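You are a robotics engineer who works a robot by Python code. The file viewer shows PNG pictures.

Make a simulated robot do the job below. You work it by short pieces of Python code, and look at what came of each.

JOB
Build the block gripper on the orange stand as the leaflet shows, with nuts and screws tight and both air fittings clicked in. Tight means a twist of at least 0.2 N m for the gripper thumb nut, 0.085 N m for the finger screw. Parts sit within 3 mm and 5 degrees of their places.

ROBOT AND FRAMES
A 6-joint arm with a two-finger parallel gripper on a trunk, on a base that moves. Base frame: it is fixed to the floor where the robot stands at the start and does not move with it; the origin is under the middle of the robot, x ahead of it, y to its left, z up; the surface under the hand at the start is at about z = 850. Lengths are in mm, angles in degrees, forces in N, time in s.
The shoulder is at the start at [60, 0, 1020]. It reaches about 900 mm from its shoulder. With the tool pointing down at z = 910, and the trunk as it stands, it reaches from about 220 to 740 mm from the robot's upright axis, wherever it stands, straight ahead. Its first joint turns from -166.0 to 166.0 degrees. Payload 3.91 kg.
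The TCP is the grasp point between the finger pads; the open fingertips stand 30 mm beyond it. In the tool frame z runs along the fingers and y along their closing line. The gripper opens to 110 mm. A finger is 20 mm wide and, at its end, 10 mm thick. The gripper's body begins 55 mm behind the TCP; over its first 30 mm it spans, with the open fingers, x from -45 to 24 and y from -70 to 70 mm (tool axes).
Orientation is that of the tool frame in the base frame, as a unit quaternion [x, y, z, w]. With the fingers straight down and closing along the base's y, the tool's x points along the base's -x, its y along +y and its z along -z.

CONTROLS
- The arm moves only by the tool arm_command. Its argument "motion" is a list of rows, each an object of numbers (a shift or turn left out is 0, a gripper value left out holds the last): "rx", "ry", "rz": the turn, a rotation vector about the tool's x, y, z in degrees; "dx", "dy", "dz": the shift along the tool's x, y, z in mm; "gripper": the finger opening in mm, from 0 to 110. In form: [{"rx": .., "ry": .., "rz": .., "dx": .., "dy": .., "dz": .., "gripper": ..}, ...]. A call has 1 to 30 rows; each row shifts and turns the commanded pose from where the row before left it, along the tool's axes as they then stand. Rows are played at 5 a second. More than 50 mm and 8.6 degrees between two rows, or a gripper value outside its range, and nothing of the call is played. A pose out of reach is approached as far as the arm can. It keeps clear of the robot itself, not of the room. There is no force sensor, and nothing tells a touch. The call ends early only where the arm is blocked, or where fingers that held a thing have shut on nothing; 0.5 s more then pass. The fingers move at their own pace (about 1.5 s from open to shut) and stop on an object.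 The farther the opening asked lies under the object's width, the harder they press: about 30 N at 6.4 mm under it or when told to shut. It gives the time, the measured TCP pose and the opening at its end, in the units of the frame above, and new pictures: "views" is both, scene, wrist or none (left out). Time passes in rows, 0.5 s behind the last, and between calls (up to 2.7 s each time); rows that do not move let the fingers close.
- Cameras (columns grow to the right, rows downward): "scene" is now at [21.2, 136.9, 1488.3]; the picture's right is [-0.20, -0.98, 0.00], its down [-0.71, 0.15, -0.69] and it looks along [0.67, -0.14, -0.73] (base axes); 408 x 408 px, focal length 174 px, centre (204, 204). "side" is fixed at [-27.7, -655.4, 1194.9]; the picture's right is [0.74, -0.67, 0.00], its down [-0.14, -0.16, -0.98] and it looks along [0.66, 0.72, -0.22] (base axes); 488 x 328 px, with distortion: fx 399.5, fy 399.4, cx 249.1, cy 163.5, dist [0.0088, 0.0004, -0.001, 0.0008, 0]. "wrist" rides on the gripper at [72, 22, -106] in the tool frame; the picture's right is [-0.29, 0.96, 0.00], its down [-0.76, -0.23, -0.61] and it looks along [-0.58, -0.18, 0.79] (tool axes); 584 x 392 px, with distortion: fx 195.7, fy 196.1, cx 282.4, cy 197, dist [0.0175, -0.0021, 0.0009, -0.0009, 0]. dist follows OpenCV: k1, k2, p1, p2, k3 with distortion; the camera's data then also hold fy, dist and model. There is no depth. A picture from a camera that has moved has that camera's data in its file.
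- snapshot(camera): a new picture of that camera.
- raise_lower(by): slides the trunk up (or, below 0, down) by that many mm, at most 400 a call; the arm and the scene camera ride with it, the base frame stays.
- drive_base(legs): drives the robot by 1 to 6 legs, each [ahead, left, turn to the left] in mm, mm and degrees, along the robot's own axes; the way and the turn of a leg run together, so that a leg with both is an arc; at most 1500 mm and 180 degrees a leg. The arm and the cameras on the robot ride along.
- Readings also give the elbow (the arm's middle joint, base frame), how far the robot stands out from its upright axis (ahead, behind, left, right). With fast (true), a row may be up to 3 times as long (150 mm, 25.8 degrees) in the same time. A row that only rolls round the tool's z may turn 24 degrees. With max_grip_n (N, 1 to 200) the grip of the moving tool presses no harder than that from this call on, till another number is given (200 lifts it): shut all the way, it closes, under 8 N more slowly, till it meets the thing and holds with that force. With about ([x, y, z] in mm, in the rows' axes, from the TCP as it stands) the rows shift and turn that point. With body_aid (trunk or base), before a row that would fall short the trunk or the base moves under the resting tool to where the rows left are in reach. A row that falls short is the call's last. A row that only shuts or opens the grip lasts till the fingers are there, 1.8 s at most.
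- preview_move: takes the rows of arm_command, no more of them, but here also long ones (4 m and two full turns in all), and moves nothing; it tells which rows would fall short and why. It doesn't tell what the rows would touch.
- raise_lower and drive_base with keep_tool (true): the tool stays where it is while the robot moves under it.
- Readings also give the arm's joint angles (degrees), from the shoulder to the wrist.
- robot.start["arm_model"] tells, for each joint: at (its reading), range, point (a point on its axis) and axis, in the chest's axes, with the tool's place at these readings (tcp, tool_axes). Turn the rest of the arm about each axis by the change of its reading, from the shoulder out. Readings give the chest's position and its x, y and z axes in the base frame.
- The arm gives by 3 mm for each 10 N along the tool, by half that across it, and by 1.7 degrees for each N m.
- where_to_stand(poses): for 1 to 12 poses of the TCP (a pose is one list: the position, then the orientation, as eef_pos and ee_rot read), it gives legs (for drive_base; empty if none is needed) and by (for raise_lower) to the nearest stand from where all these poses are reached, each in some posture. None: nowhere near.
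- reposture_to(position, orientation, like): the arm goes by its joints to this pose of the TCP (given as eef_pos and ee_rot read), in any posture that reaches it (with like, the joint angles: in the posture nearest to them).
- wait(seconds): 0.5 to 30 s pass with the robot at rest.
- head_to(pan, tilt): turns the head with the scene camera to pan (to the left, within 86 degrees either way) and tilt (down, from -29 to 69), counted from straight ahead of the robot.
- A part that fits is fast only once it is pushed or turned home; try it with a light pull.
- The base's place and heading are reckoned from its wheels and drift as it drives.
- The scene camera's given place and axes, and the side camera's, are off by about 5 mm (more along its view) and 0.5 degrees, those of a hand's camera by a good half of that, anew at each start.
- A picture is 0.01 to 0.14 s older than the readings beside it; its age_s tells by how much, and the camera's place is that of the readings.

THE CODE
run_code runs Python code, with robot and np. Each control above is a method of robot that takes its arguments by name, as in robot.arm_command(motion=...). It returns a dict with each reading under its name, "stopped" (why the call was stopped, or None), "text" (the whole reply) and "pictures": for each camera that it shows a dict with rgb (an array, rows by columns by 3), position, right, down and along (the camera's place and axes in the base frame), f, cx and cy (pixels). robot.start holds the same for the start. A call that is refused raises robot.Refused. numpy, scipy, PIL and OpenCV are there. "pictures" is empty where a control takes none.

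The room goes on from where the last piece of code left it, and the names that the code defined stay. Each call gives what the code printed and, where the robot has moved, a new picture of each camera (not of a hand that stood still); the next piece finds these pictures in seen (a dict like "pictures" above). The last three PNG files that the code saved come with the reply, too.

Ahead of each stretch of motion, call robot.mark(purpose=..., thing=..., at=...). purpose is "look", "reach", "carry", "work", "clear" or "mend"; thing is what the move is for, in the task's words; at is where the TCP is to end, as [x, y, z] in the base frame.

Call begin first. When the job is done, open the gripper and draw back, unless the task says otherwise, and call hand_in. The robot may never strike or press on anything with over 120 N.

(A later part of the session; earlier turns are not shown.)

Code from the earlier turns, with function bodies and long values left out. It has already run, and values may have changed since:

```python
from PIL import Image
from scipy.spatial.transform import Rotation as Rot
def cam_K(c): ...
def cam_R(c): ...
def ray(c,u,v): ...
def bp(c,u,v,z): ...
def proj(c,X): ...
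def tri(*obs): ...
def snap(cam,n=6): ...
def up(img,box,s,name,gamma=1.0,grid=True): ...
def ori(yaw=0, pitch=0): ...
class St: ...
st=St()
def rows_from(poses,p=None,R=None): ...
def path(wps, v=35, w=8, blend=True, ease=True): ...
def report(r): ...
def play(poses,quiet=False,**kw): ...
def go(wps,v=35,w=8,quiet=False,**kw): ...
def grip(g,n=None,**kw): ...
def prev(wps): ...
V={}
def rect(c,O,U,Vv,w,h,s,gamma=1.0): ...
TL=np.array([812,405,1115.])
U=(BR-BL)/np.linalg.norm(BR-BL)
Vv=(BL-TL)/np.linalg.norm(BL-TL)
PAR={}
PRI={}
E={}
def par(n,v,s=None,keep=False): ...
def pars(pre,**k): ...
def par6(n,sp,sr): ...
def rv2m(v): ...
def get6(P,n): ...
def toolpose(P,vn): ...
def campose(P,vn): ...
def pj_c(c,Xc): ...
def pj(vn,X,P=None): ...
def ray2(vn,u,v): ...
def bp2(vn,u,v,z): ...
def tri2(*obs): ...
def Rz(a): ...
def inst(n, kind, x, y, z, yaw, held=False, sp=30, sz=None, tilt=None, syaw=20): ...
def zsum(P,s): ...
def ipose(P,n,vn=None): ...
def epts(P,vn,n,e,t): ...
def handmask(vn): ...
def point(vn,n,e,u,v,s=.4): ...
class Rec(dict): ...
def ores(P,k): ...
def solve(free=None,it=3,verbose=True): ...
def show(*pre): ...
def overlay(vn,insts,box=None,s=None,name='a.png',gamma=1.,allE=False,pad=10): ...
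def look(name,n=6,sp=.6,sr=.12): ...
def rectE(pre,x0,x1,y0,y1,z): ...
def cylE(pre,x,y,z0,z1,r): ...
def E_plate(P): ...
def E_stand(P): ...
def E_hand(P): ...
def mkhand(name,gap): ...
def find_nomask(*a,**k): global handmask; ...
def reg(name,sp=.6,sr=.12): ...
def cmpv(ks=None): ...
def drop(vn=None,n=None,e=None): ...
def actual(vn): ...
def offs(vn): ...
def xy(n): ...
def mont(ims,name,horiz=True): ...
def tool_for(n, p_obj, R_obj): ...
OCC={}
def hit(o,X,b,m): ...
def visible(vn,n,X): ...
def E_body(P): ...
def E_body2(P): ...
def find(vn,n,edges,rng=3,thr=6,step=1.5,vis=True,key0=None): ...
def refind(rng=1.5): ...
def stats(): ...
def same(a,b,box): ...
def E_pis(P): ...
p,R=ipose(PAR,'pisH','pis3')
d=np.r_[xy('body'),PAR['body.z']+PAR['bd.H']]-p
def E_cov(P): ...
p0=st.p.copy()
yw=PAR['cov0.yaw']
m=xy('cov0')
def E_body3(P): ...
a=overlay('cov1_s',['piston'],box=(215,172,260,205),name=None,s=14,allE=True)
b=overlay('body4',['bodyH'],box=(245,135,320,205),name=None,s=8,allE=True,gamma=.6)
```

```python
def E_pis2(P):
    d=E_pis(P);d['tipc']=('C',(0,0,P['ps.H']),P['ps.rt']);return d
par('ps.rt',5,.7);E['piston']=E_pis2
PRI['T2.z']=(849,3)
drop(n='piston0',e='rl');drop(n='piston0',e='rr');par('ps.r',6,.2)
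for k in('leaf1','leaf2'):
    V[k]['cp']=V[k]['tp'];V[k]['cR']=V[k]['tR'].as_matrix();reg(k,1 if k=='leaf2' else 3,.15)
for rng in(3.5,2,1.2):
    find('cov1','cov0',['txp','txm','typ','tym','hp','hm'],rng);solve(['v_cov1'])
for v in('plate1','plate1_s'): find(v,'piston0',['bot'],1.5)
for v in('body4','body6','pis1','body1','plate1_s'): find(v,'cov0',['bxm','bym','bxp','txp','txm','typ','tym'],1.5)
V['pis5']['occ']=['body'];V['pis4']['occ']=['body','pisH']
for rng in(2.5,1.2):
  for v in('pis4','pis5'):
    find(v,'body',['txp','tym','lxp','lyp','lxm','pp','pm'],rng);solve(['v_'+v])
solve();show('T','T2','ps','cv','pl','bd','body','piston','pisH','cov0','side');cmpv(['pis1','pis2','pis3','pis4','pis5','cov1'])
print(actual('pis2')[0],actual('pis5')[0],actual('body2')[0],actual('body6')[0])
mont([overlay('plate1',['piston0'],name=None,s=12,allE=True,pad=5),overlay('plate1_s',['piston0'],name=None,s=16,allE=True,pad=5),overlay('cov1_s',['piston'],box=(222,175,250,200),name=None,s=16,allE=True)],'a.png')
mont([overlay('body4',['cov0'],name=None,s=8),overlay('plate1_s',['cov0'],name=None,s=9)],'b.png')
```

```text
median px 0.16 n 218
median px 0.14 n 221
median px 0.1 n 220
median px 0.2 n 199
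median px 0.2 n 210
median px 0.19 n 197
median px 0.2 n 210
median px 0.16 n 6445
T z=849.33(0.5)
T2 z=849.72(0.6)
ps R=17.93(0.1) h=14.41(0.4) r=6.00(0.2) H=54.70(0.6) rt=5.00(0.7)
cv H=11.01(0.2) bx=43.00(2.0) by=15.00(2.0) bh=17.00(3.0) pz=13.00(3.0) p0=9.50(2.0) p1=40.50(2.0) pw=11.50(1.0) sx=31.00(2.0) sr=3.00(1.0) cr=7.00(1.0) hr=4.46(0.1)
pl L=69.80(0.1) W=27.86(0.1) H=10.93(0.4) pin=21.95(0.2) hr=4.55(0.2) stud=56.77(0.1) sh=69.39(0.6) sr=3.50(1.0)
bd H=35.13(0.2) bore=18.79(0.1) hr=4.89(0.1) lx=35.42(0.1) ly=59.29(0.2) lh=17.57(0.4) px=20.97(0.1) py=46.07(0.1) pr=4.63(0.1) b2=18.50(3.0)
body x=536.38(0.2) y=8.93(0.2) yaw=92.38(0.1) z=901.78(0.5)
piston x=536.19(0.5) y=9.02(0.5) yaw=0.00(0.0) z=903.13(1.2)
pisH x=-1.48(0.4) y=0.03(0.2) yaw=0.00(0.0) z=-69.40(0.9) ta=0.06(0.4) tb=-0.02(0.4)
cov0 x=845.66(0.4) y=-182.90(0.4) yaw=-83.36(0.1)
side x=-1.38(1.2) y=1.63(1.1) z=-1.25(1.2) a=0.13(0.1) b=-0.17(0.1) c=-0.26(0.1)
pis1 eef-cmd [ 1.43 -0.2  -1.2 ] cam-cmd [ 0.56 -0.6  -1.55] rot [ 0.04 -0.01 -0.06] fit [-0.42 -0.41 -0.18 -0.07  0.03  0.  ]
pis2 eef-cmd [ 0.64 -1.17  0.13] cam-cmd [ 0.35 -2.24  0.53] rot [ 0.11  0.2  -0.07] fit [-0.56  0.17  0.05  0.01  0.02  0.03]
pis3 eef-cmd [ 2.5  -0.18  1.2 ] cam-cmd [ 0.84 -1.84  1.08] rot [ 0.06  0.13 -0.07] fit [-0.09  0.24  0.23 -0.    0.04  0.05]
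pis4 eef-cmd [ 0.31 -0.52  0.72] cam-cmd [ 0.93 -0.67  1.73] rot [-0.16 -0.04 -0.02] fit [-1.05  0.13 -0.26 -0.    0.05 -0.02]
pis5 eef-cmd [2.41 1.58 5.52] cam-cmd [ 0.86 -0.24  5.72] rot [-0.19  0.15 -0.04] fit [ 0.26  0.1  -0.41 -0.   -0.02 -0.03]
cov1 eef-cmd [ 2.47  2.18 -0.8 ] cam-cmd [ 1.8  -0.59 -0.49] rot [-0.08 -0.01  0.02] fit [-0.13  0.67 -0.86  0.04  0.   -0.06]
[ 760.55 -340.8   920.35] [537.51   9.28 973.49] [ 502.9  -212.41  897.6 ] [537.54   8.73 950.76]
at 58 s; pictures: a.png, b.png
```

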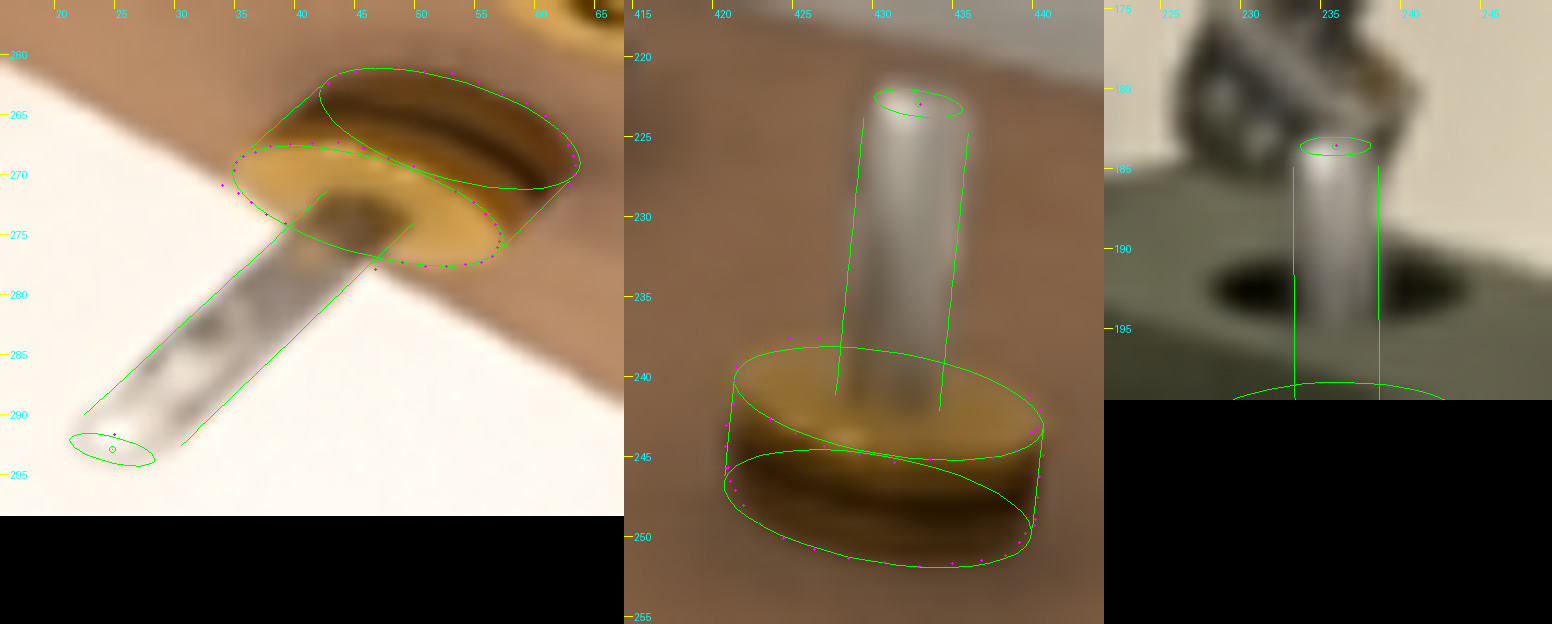

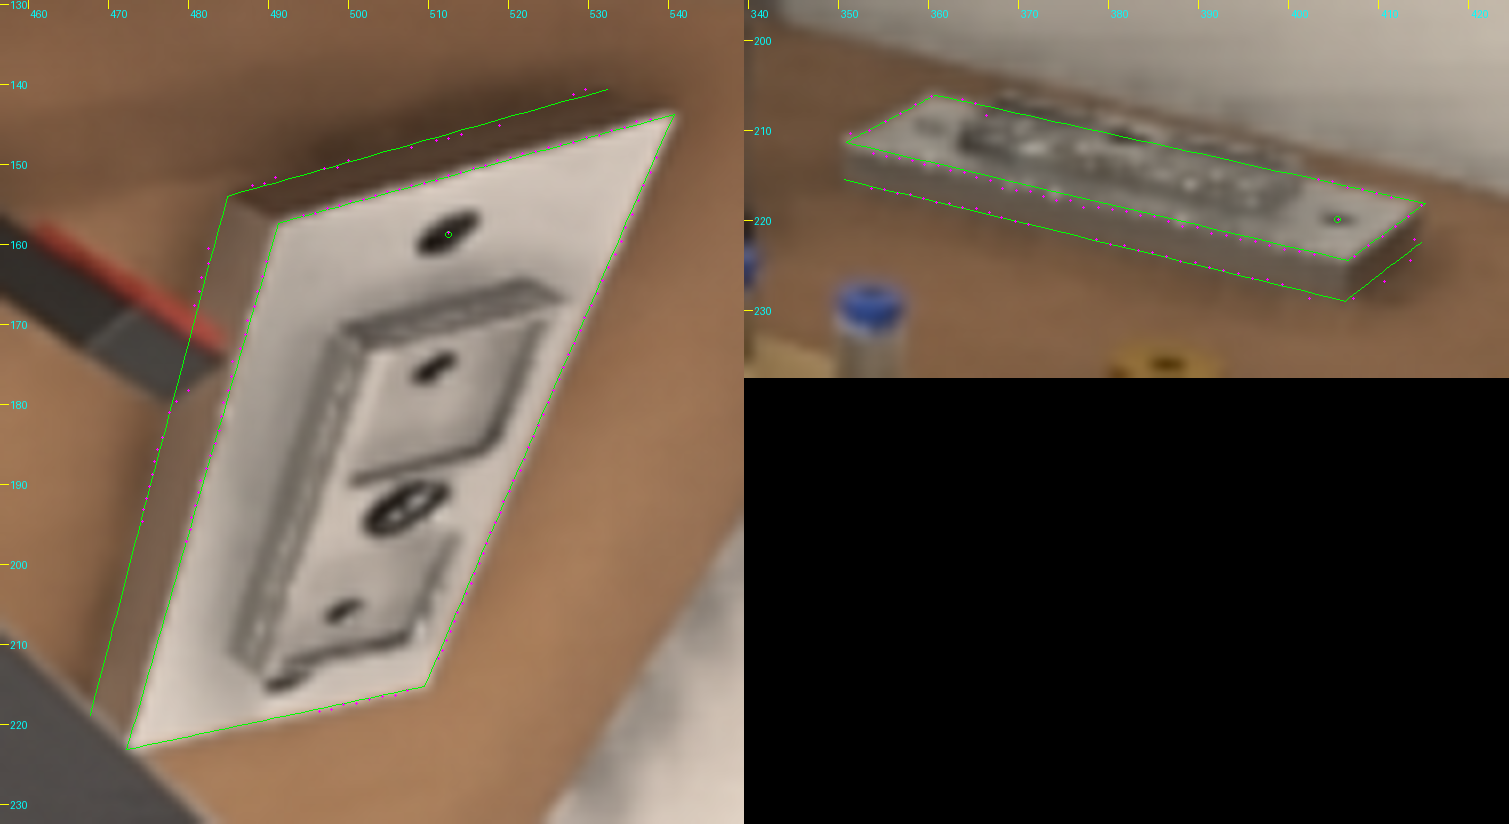

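```python
o=offs('cov1');tg=np.r_[xy('cov0'),880.3];yw=PAR['cov0.yaw']
go([(tg-o+[0,0,15],ori(yw),68),(tg-o,ori(yw),68)],v=16)
grip(0)
look('cov2')
inst('covH','cover',0,0,-30.6,0,held=True,sp=3,sz=2,tilt=.4,syaw=.3)
for rng in(4,2,1.2):
    find('cov2','covH',['txm','typ','tym','hm'],rng);solve(['covH'])
show('covH')
# stud positions from the close pictures
point('pis3','plate','stp',295.5,73.3);point('pis4','plate','stp',299,77.6);point('body6','plate','stp',245.5,93.8)
solve();show('plate','body','piston','pl')
zs=PAR['T.z']+PAR['sd.h']+PAR['sd.dz']+PAR['pl.sh'];print(zs)
tp,tR=tool_for('covH',np.r_[(xy('plate')+xy('body'))/2,zs+7],Rz(PAR['plate.yaw']-180));print(tp)
robot.mark(purpose='carry',thing='cover onto the studs and rod',at=[537,9,967])
p0=st.p.copy()
go([(p0+[-2,0,40],st.R),(p0+[-50,5,85],st.R),(tp+[60,-70,12],tR),(tp+[3,-4,8],tR),(tp,tR)],v=20)
look('cov3');V['cov3']['occ']=['covH','body','plate','stand'];cmpv(['cov3'])
mont([overlay('cov3',['covH','body','plate'],name=None,s=4,allE=True),overlay('cov3_s',['covH','body'],name=None,s=9,allE=True)],'a.png')
mont([overlay(k,['plate'],box=b,name=None,s=12) for k,b in(('pis3',(280,55,312,90)),('pis4',(283,58,315,93)),('body6',(228,68,265,108)))],'b.png')
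```

```text
t 58.9 pos [845.6, -182.2, 882.9] err [1.6  0.77 1.25] rot err [0.   0.   0.17] gap 67.8 J [10.9, 67.7, 0.0, 33.8, 0.0, 78.4, 72.5]  
t 60.0 pos [845.6, -181.9, 883.3] err [1.6  1.07 1.65] rot err [-0.16 -0.01  0.17] gap 55.9 J [10.8, 67.6, 0.0, 33.9, 0.0, 78.3, 72.5]  
median px 0.1 n 140
median px 0.11 n 143
median px 0.11 n 143
covH x=-0.20(0.1) y=-0.02(0.1) yaw=0.04(0.1) z=-32.80(0.5) ta=0.07(0.4) tb=-0.04(0.3)
median px 0.16 n 6594
plate x=537.06(0.4) y=8.42(0.2) yaw=92.45(0.4)
body x=536.58(0.2) y=9.22(0.2) yaw=92.39(0.1) z=901.86(0.5)
piston x=536.19(0.5) y=9.02(0.5) yaw=0.00(0.0) z=903.25(1.2)
pl L=69.78(0.1) W=27.86(0.1) H=10.94(0.4) pin=21.95(0.2) hr=4.55(0.2) stud=56.76(0.1) sh=69.08(0.6) sr=3.50(1.0)
958.7353654994771
[536.87   8.54 998.39]
t 65.6 pos [538.9, 10.3, 999.9] err [2.03 1.76 1.51] rot err [-0.13  0.17  0.19] gap 55.9 J [-11.9, 12.9, 0.0, 103.5, -0.1, 63.6, 99.3]  
cov3 eef-cmd [2.03 1.76 1.51] cam-cmd [1.58 0.81 2.39] rot [-0.17 -0.01  0.24] fit [0. 0. 0. 0. 0. 0.]
at 66 s; pictures: scene, wrist, side, a.png, b.png
```

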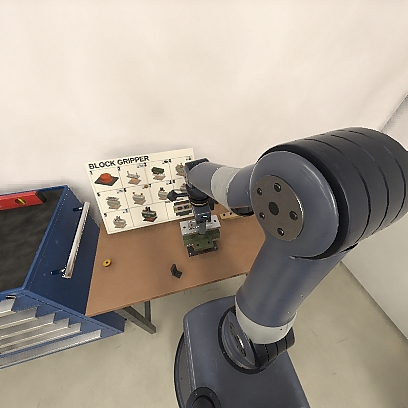

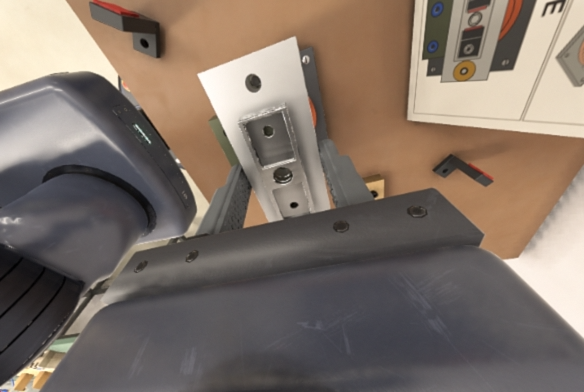

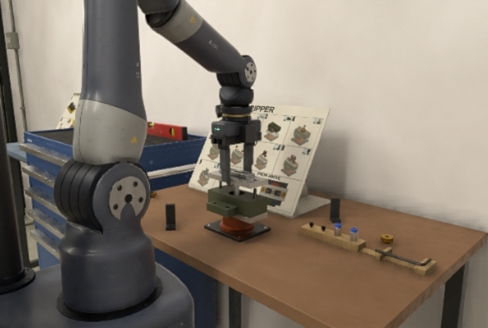

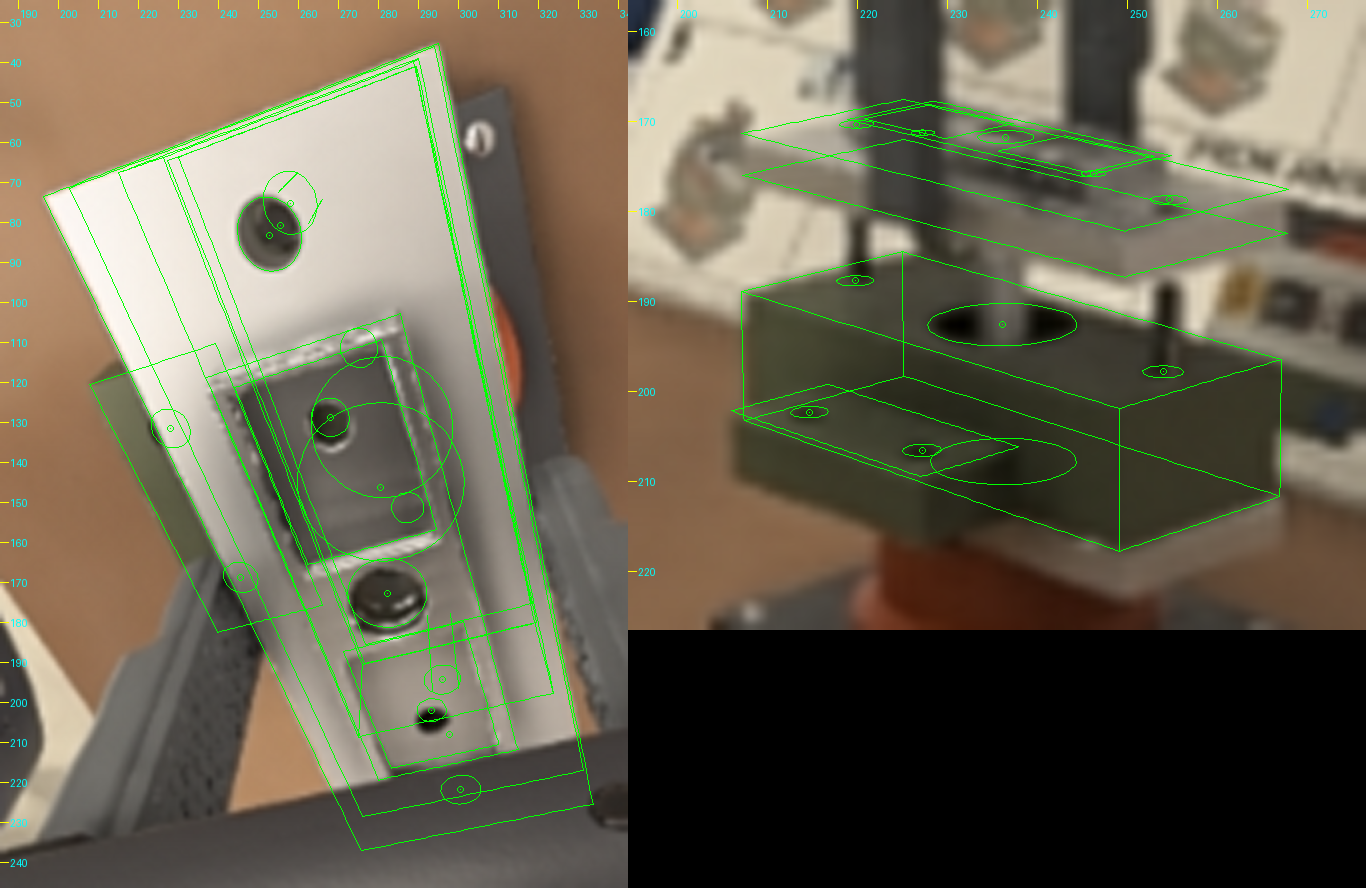

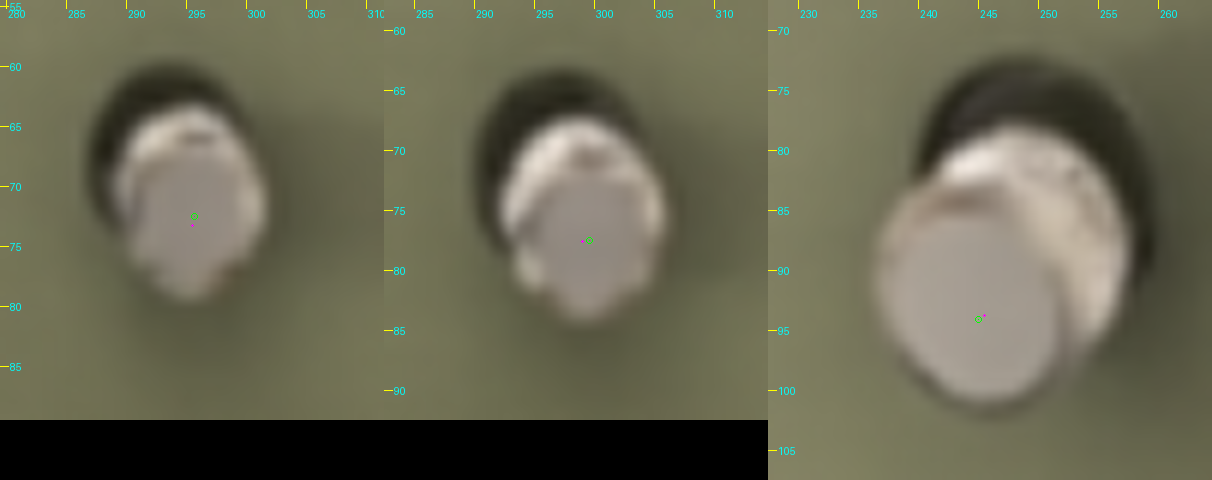

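```python
for rng in(2.5,1.2):
    find('cov3','covH',['txm','typ','tym','hm'],1.2);find('cov3','stand',['top','tym','txp'],rng);find('cov3','body',['lxp','lyp'],rng)
    find('cov3_s','covH',['txp','tym','bxp','txm'],1.2)
    solve(['v_cov3','covH'])
cmpv(['cov3']);show('covH')
p,R=ipose(PAR,'covH','cov3');zt=PAR['body.z']+PAR['bd.H'];d=np.r_[(xy('plate')*.6+xy('body')*.4),zt]-p;print(d,Rot.from_matrix(R).as_euler('xyz',degrees=True))
assert np.abs(d[:2]).max()<3
p0=st.p.copy();dyaw=PAR['plate.yaw']-180-Rot.from_matrix(R).as_euler('xyz',degrees=True)[2];R1=Rot.from_euler('z',dyaw,degrees=True)*st.R
go([(p0+[d[0],d[1],-5],R1),(p0+[d[0],d[1],-16],R1)],v=5)
look('cov4');V['cov4']['occ']=['covH','body','plate','stand'];cmpv(['cov4'])
mont([overlay('cov4',['covH'],name=None,s=4,allE=True),overlay('cov4_s',['covH','body'],name=None,s=9,allE=True)],'a.png')
```

```text
median px 0.15 n 394
median px 0.15 n 402
cov3 eef-cmd [2.03 1.76 1.51] cam-cmd [1.58 0.81 2.39] rot [-0.17 -0.01  0.24] fit [ 0.09  0.12 -1.    0.09 -0.04  0.08]
covH x=-0.24(0.1) y=-0.08(0.1) yaw=0.04(0.1) z=-33.22(0.3) ta=0.02(0.4) tb=-0.03(0.2)
[ -1.58  -0.93 -29.57] [ -0.    -0.07 -87.25]
t 66.9 pos [536.9, 8.7, 984.2] err [1.61 1.09 1.81] rot err [-0.37 -0.07  0.34] gap 55.9 J [-11.9, 14.0, 0.0, 105.4, -0.2, 60.5, 99.8]  
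cov4 eef-cmd [1.61 1.09 1.81] cam-cmd [2.03 2.39 1.48] rot [-0.25 -0.04  0.25] fit [0. 0. 0. 0. 0. 0.]
at 67 s; pictures: scene, wrist, side, a.png
```

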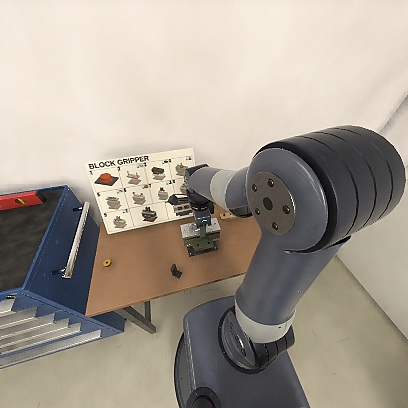

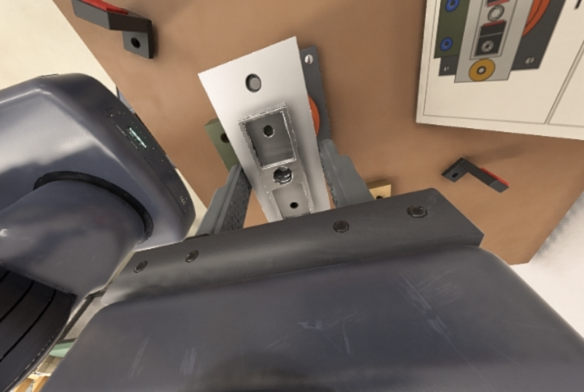

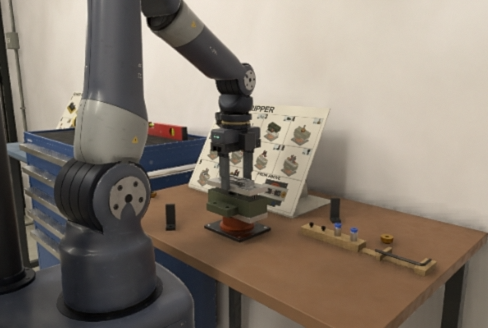

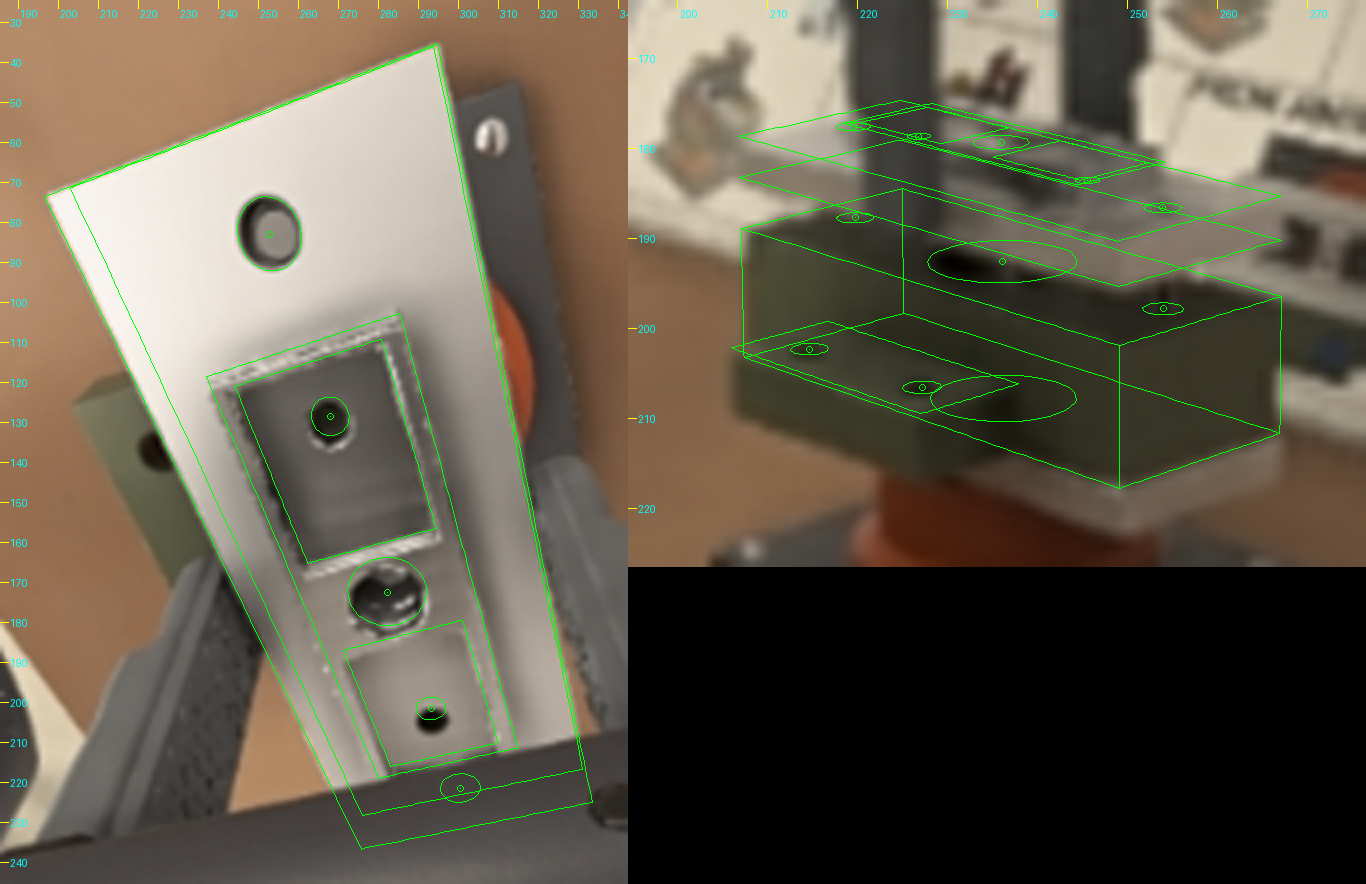

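```python
go([(st.p+[.2,0,-14],st.R)],v=6)
look('cov5');V['cov5']['occ']=['covH','body','plate','stand']
for v in('cov4','cov5'):
  for rng in(2.5,1.2):
    find(v,'stand',['top','tym','txp'],rng);find(v,'body',['lxp','lyp'],rng);solve(['v_'+v])
cmpv(['cov4','cov5']);print(ipose(PAR,'covH','cov5')[0])
def E_cov2(P):
    d=E_cov(P);d.update(rectE('f',-P['cv.bx'],P['cv.bx'],-P['cv.by'],P['cv.by'],P['cv.H']));return d
E['cover']=E_cov2
point('body4','cov0','cc',507.2,193);point('body6','cov0','cc',554.7,221.3);point('cov1','cov0','cc',280,156.3);point('body1','cov0','cc',13.8,189.8)
point('body4','cov0','smc',510.7,175.4);point('body4','cov0','spc',499.3,205.8);point('body6','cov0','smc',562,201.4);point('body6','cov0','spc',542,234.3)
point('cov1','cov0','smc',268,118);point('cov1','cov0','spc',290,184.2);point('body1','cov0','smc',40.3,206)
solve(['cv.'])
for rng in(1.5,1):
  for v in('body4','body6','body1'): find(v,'cov0',['uxm','fxm','fym','kmxp','kpxp','kmyp','kpyp'],rng)
  solve(['cv.b','cv.p','cv.s'])
show('cv','nt','T2')
mont([overlay('body6',['cov0'],name=None,s=8,allE=True),overlay('cov1',['cov0'],name=None,s=6,allE=True,box=(230,80,320,210))],'a.png')
mont([overlay('cov5',['covH'],name=None,s=4),overlay('cov5_s',['covH','body'],name=None,s=9,allE=True)],'b.png')
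mont([overlay('plate1',['nutB0'],name=None,s=14,allE=True),overlay('body1',['nutB0'],name=None,s=10,allE=True),up(V['plate5']['rgb'],(545,185,584,235),12,None)],'c.png')
```

```text
t 68.0 pos [537.0, 9.8, 970.6] err [1.51 2.19 2.21] rot err [0.04 0.01 0.18] gap 55.9 J [-11.8, 15.4, 0.0, 106.4, 0.2, 58.2, 99.5]  
median px 0.38 n 79
median px 0.17 n 64
median px 0.37 n 84
median px 0.14 n 63
cov4 eef-cmd [1.61 1.09 1.81] cam-cmd [2.03 2.39 1.48] rot [-0.25 -0.04  0.25] fit [-0.28 -0.82  0.7  -0.01  0.01  0.04]
cov5 eef-cmd [1.51 2.19 2.21] cam-cmd [1.91 0.64 4.1 ] rot [ 0.04 -0.07  0.19] fit [-0.11  0.82  0.12  0.12  0.03  0.09]
[537.19   9.43 939.4 ]
median px 0.15 n 1162
median px 0.17 n 1430
median px 0.17 n 1426
cv H=11.02(0.1) bx=42.08(0.2) by=13.79(0.2) bh=20.56(0.1) pz=16.99(0.2) p0=9.06(0.2) p1=42.02(0.4) pw=12.39(0.2) sx=30.93(0.2) sr=3.00(1.0) cr=7.00(1.0) hr=4.52(0.1)
nt R=12.82(0.1) H=12.84(0.3) r=3.80(1.0)
T2 z=849.91(0.6)
Traceback (most recent call last):
  File "code39", line 20, in <module>
    mont([overlay('cov5',['covH'],name=None,s=4),overlay('cov5_s',['covH','body'],name=None,s=9,allE=True)],'b.png')
          ~~~~~~~^^^^^^^^^^^^^^^^^^^^^^^^^^^^^^^
  File "code9", line 136, in overlay
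    a=np.vstack(cur);box=(a[:,0].min()-pad,a[:,1].min()-pad,a[:,0].max()+pad,a[:,1].max()+pad)
ValueError: need at least one array to concatenate
at 68 s; pictures: scene, wrist, side, a.png
```

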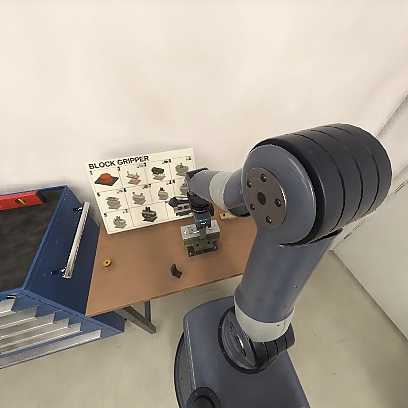

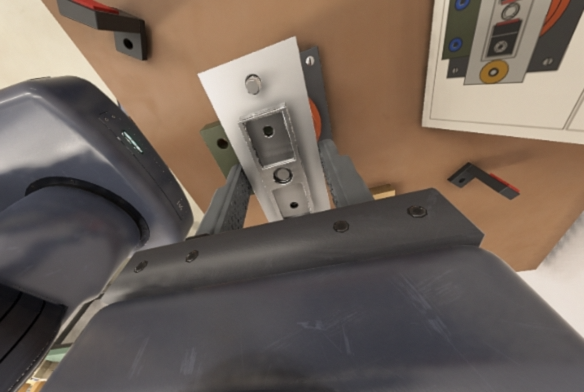

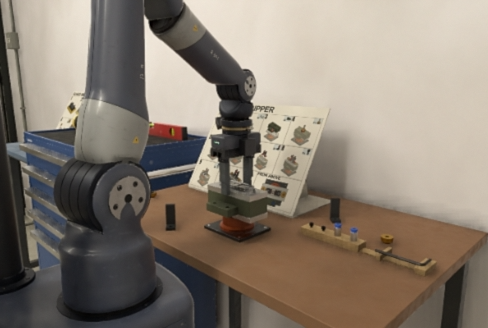

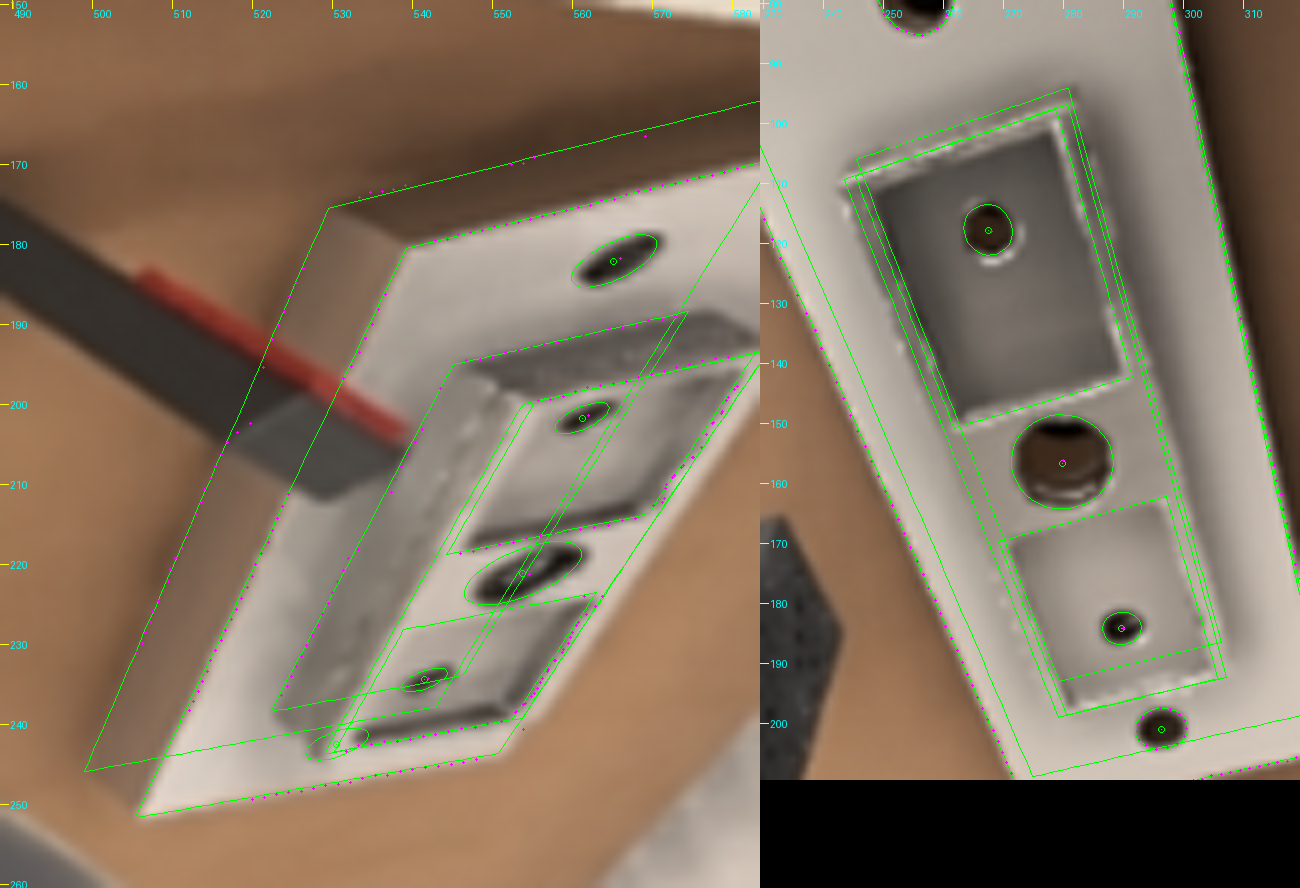

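```python
mont([overlay('cov5',['covH'],name=None,s=4,allE=True),up(V['cov5_s']['rgb'],(195,165,280,230),9,None,.8)],'b.png')
pars('nt',rb=(10,2),hb=(5,2))
E['nut']=lambda P:{'top':('C',(0,0,P['nt.H']),P['nt.R']),'low':('C',(0,0,P['nt.hb']),P['nt.R']),'bot':('C',(0,0,0),P['nt.rb']),'hole':('C',(0,0,P['nt.H']),P['nt.r']),'c':('P',(0,0,P['nt.H'])),**cylE('c',0,0,P['nt.hb'],P['nt.H'],P['nt.R'])}
m=bp2('plate1',483,42.7,862.5);inst('nutA0','nut',m[0],m[1],'T.z',0,syaw=.01)
for rng in(2.5,1.2):
    for v in('plate1','w0','plate5'): find(v,'nutA0',['top'],rng)
    solve(['nutA0'])
show('nutA0')
mont([overlay('plate1',['nutB0'],name=None,s=12,allE=True,pad=5,gamma=.7),overlay('body1',['nutB0'],name=None,s=9,allE=True,pad=5,gamma=.7),overlay('plate5',['nutA0'],name=None,s=10,allE=True,pad=5,gamma=.7),overlay('plate1_s',['nutB0'],name=None,s=16,allE=True,pad=4,gamma=.7)],'c.png')
```

```text
median px 0.19 n 102
median px 0.2 n 102
nutA0 x=518.90(0.2) y=371.55(0.2) yaw=0.00(0.0)
at 68 s; pictures: b.png, c.png
```

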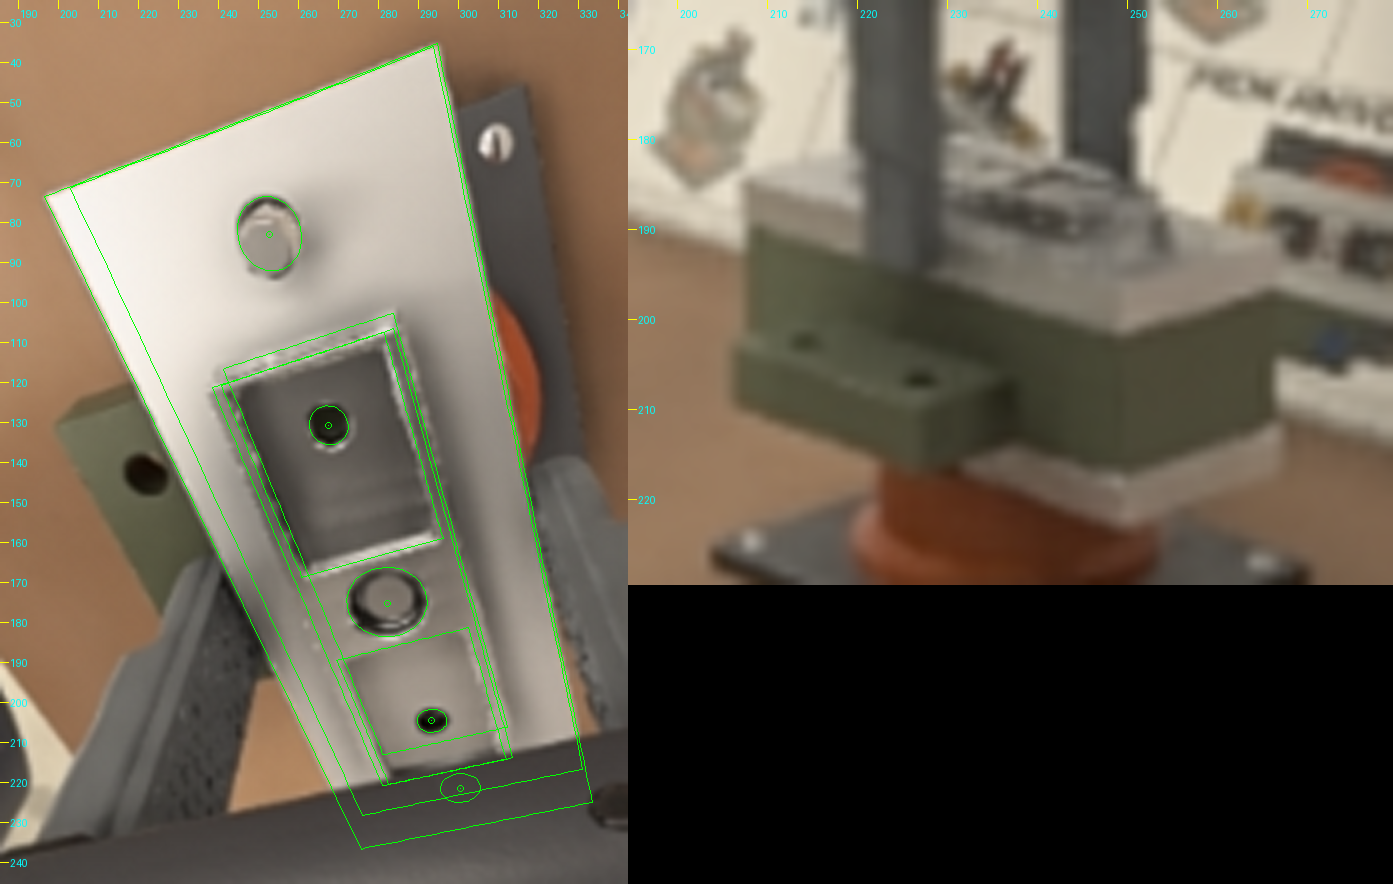

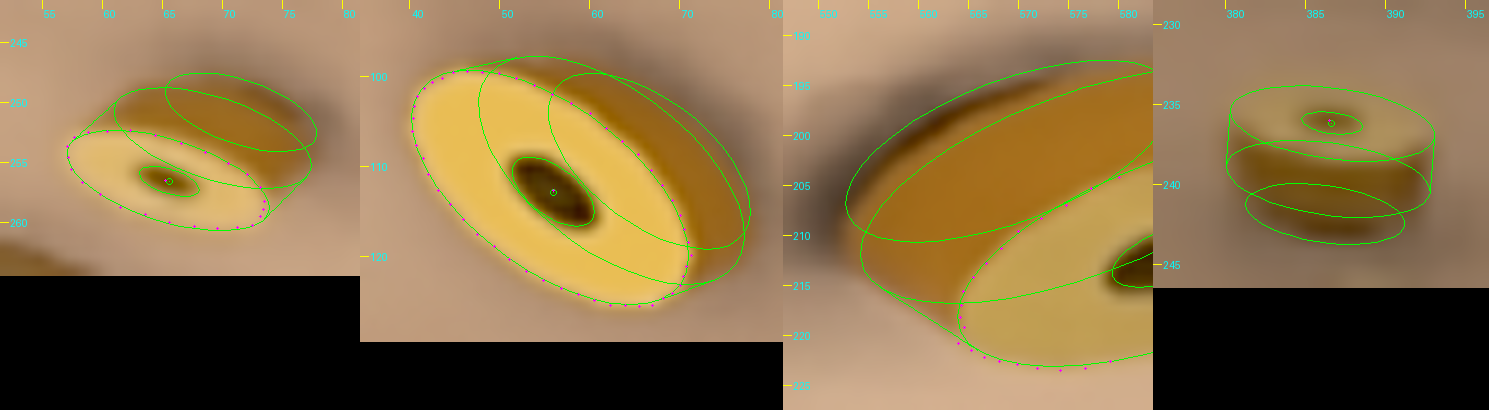

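```python
robot.mark(purpose='clear',thing='cover',at=[537,9,1005])
p0=st.p.copy();play([(p0+[0,0,2.5],st.R,66)])
m=xy('nutB0')
robot.mark(purpose='reach',thing='gripper thumb nut',at=[float(m[0]),float(m[1]),888])
go([(p0+[0,0,32],st.R,66),(p0+[30,-40,45],ori(-70),60),(np.r_[m,950]+[-10,15,0],ori(20),42),(np.r_[m,908],ori(35),42)],v=30,w=8.4)
look('nut1');cmpv(['nut1'])
for rng in(4,2,1.2):
    find('nut1','nutB0',['top','hole'],rng);solve(['v_nut1'])
cmpv(['nut1'])
inst('cover','cover',537.1,9.3,937.5,92.5,sp=1,sz=2,syaw=1)
find('nut1_s','cover',['txm','typ','bxm','byp'],1.5);solve(['cover.']);show('cover')
mont([overlay('nut1',['nutB0'],name=None,s=10,allE=True),overlay('nut1_s',['cover'],name=None,s=12,allE=True)],'a.png')
```

```text
t 68.6 pos [536.9, 10.9, 971.4] err [1.41 3.29 0.51] rot err [0.04 0.01 0.18] gap 66.0 J [-11.9, 15.2, 0.0, 106.4, 0.1, 58.3, 99.6]  
t 73.2 pos [723.0, -260.9, 908.0] err [-0.83  1.35  0.  ] rot err [ 0.07  0.14 -0.34] gap 43.4 J [21.4, 49.7, 0.0, 64.1, 0.1, 66.3, -56.0]  
nut1 eef-cmd [-0.83  1.35  0.  ] cam-cmd [-2.76  0.37  0.62] rot [ 0.04  0.16 -0.3 ] fit [0. 0. 0. 0. 0. 0.]
median px 0.18 n 68
median px 0.19 n 68
median px 0.2 n 68
nut1 eef-cmd [-0.83  1.35  0.  ] cam-cmd [-2.76  0.37  0.62] rot [ 0.04  0.16 -0.3 ] fit [ 0.81 -0.25  0.25 -0.01 -0.03 -0.  ]
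median px 0.13 n 71
cover x=536.69(0.8) y=9.63(0.8) yaw=92.42(0.8) z=937.17(0.4)
at 73 s; pictures: scene, wrist, side, a.png
```

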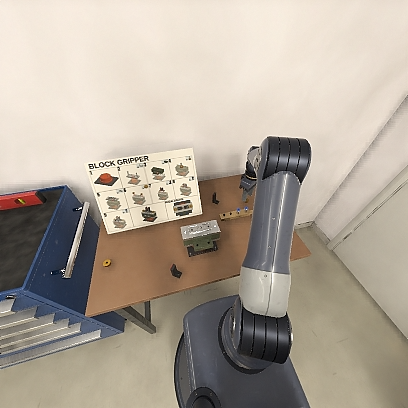

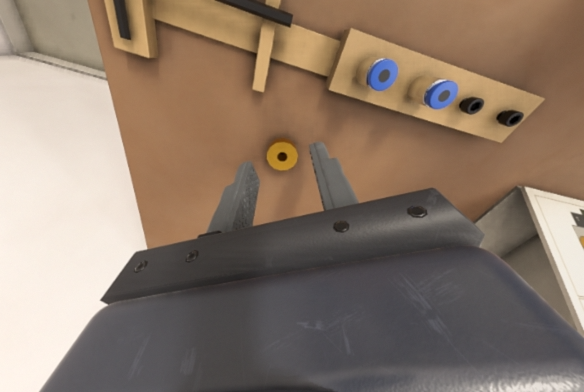

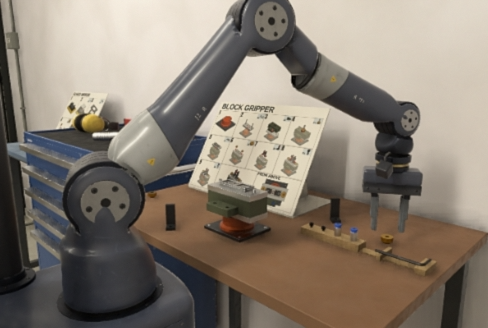

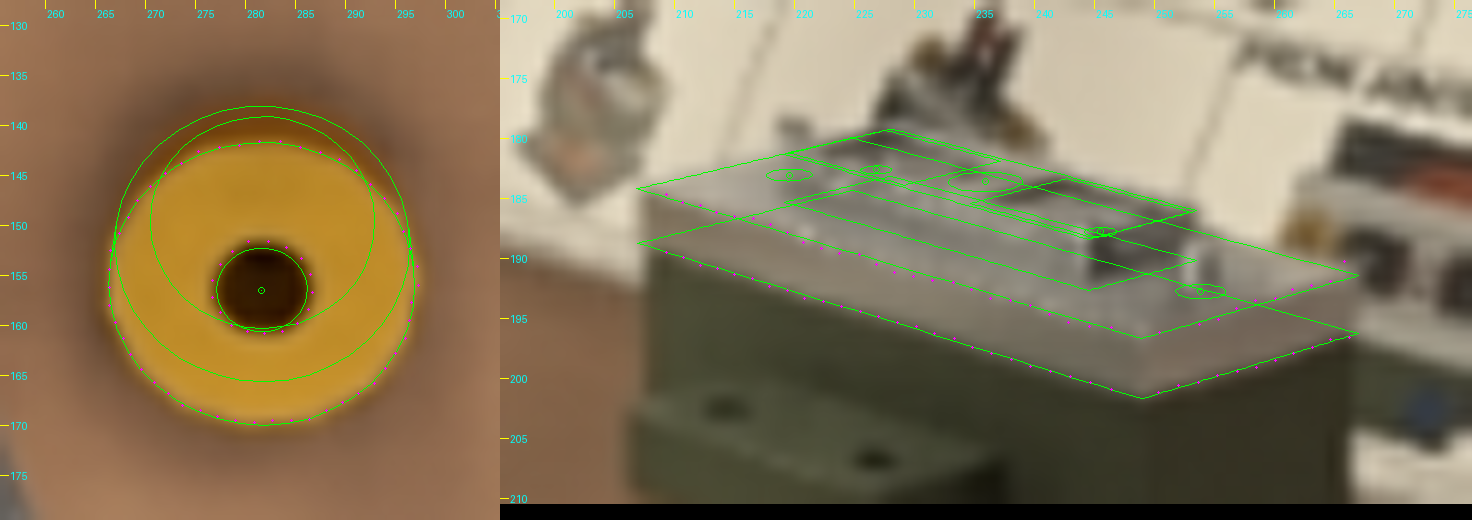

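```python
o=offs('nut1');tg=np.r_[xy('nutB0'),887.2]
go([(tg-o+[0,0,8],st.R,36),(tg-o,st.R,36)],v=10)
grip(0)
look('nut2')
inst('nutH','nut',0,0,-37.3,0,held=True,sp=3,sz=1,syaw=.01)
for rng in(3,1.2):
    find('nut2','nutH',['top','hole'],rng);solve(['nutH'])
show('nutH');cmpv(['nut2'])
def stud(s):
    p,R=ipose(PAR,'plate');return p+R@[s*PAR['pl.stud'],0,PAR['pl.sh']]
sR=stud(-1);print(sR)
tp,_=tool_for('nutH',sR+[0,0,6],Rz(168));tR=ori(168)
robot.mark(purpose='carry',thing='gripper thumb nut onto the right stud',at=[float(tp[0]),float(tp[1]),992])
p0=st.p.copy()
go([(p0+[0,0,35],ori(42)),(p0+[-40,45,100],ori(85)),(tp+[8,-10,14],ori(160)),(tp+[0,0,6],tR),(tp,tR)],v=22,w=8.4)
look('nut3');V['nut3']['occ']=['nutH','cover','body','plate','stand']
for rng in(3,1.2):
    find('nut3','nutH',['top','hole'],rng);find('nut3','body',['lxp','lyp','lxm','pp','pm'],rng);find('nut3','cover',['txp','txm','typ','tym'],rng);solve(['nutH','v_nut3','cover.'])
show('nutH','cover');cmpv(['nut3'])
overlay('nut3',['nutH','cover','plate'],name='a.png',s=6,allE=True)
mont([overlay('nut2',['nutH'],name=None,s=10,allE=True),overlay('nut3_s',['nutH','cover'],name=None,s=10,allE=True)],'b.png')
```

```text
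t 74.4 pos [726.2, -261.3, 887.6] err [0.42 1.08 1.27] rot err [ 0.18  0.18 -0.34] gap 37.4 J [21.3, 51.9, 0.0, 64.2, 0.1, 64.1, -56.0]  
t 75.2 pos [725.0, -262.5, 888.2] err [-0.78 -0.12  1.87] rot err [-0.04 -0.25 -0.34] gap 23.4 J [21.4, 51.6, 0.0, 64.7, 0.2, 63.5, -56.0]  
median px 0.24 n 44
median px 0.26 n 45
nutH x=-0.48(0.5) y=-0.10(0.3) yaw=0.00(0.0) z=-37.30(0.8)
nut2 eef-cmd [-0.78 -0.12  1.87] cam-cmd [-1.79  0.71  2.2 ] rot [-0.01 -0.18 -0.29] fit [0. 0. 0. 0. 0. 0.]
[539.49 -48.29 958.74]
t 79.6 pos [539.5, -44.2, 1003.8] err [0.51 4.09 1.76] rot err [-0.23  0.02 -0.4 ] gap 23.4 J [-2.8, 11.6, 0.0, 104.2, -0.2, 64.2, -164.7]  
median px 0.11 n 289
median px 0.1 n 289
nutH x=-0.49(0.4) y=-0.11(0.2) yaw=0.00(0.0) z=-37.29(0.8)
cover x=535.99(0.3) y=9.12(0.3) yaw=92.33(0.2) z=937.60(0.2)
nut3 eef-cmd [0.51 4.09 1.76] cam-cmd [-0.14  3.61  1.64] rot [-0.12  0.05 -0.31] fit [-0.29 -0.2  -0.5  -0.08  0.03  0.02]
at 80 s; pictures: scene, wrist, side, a.png, b.png
```

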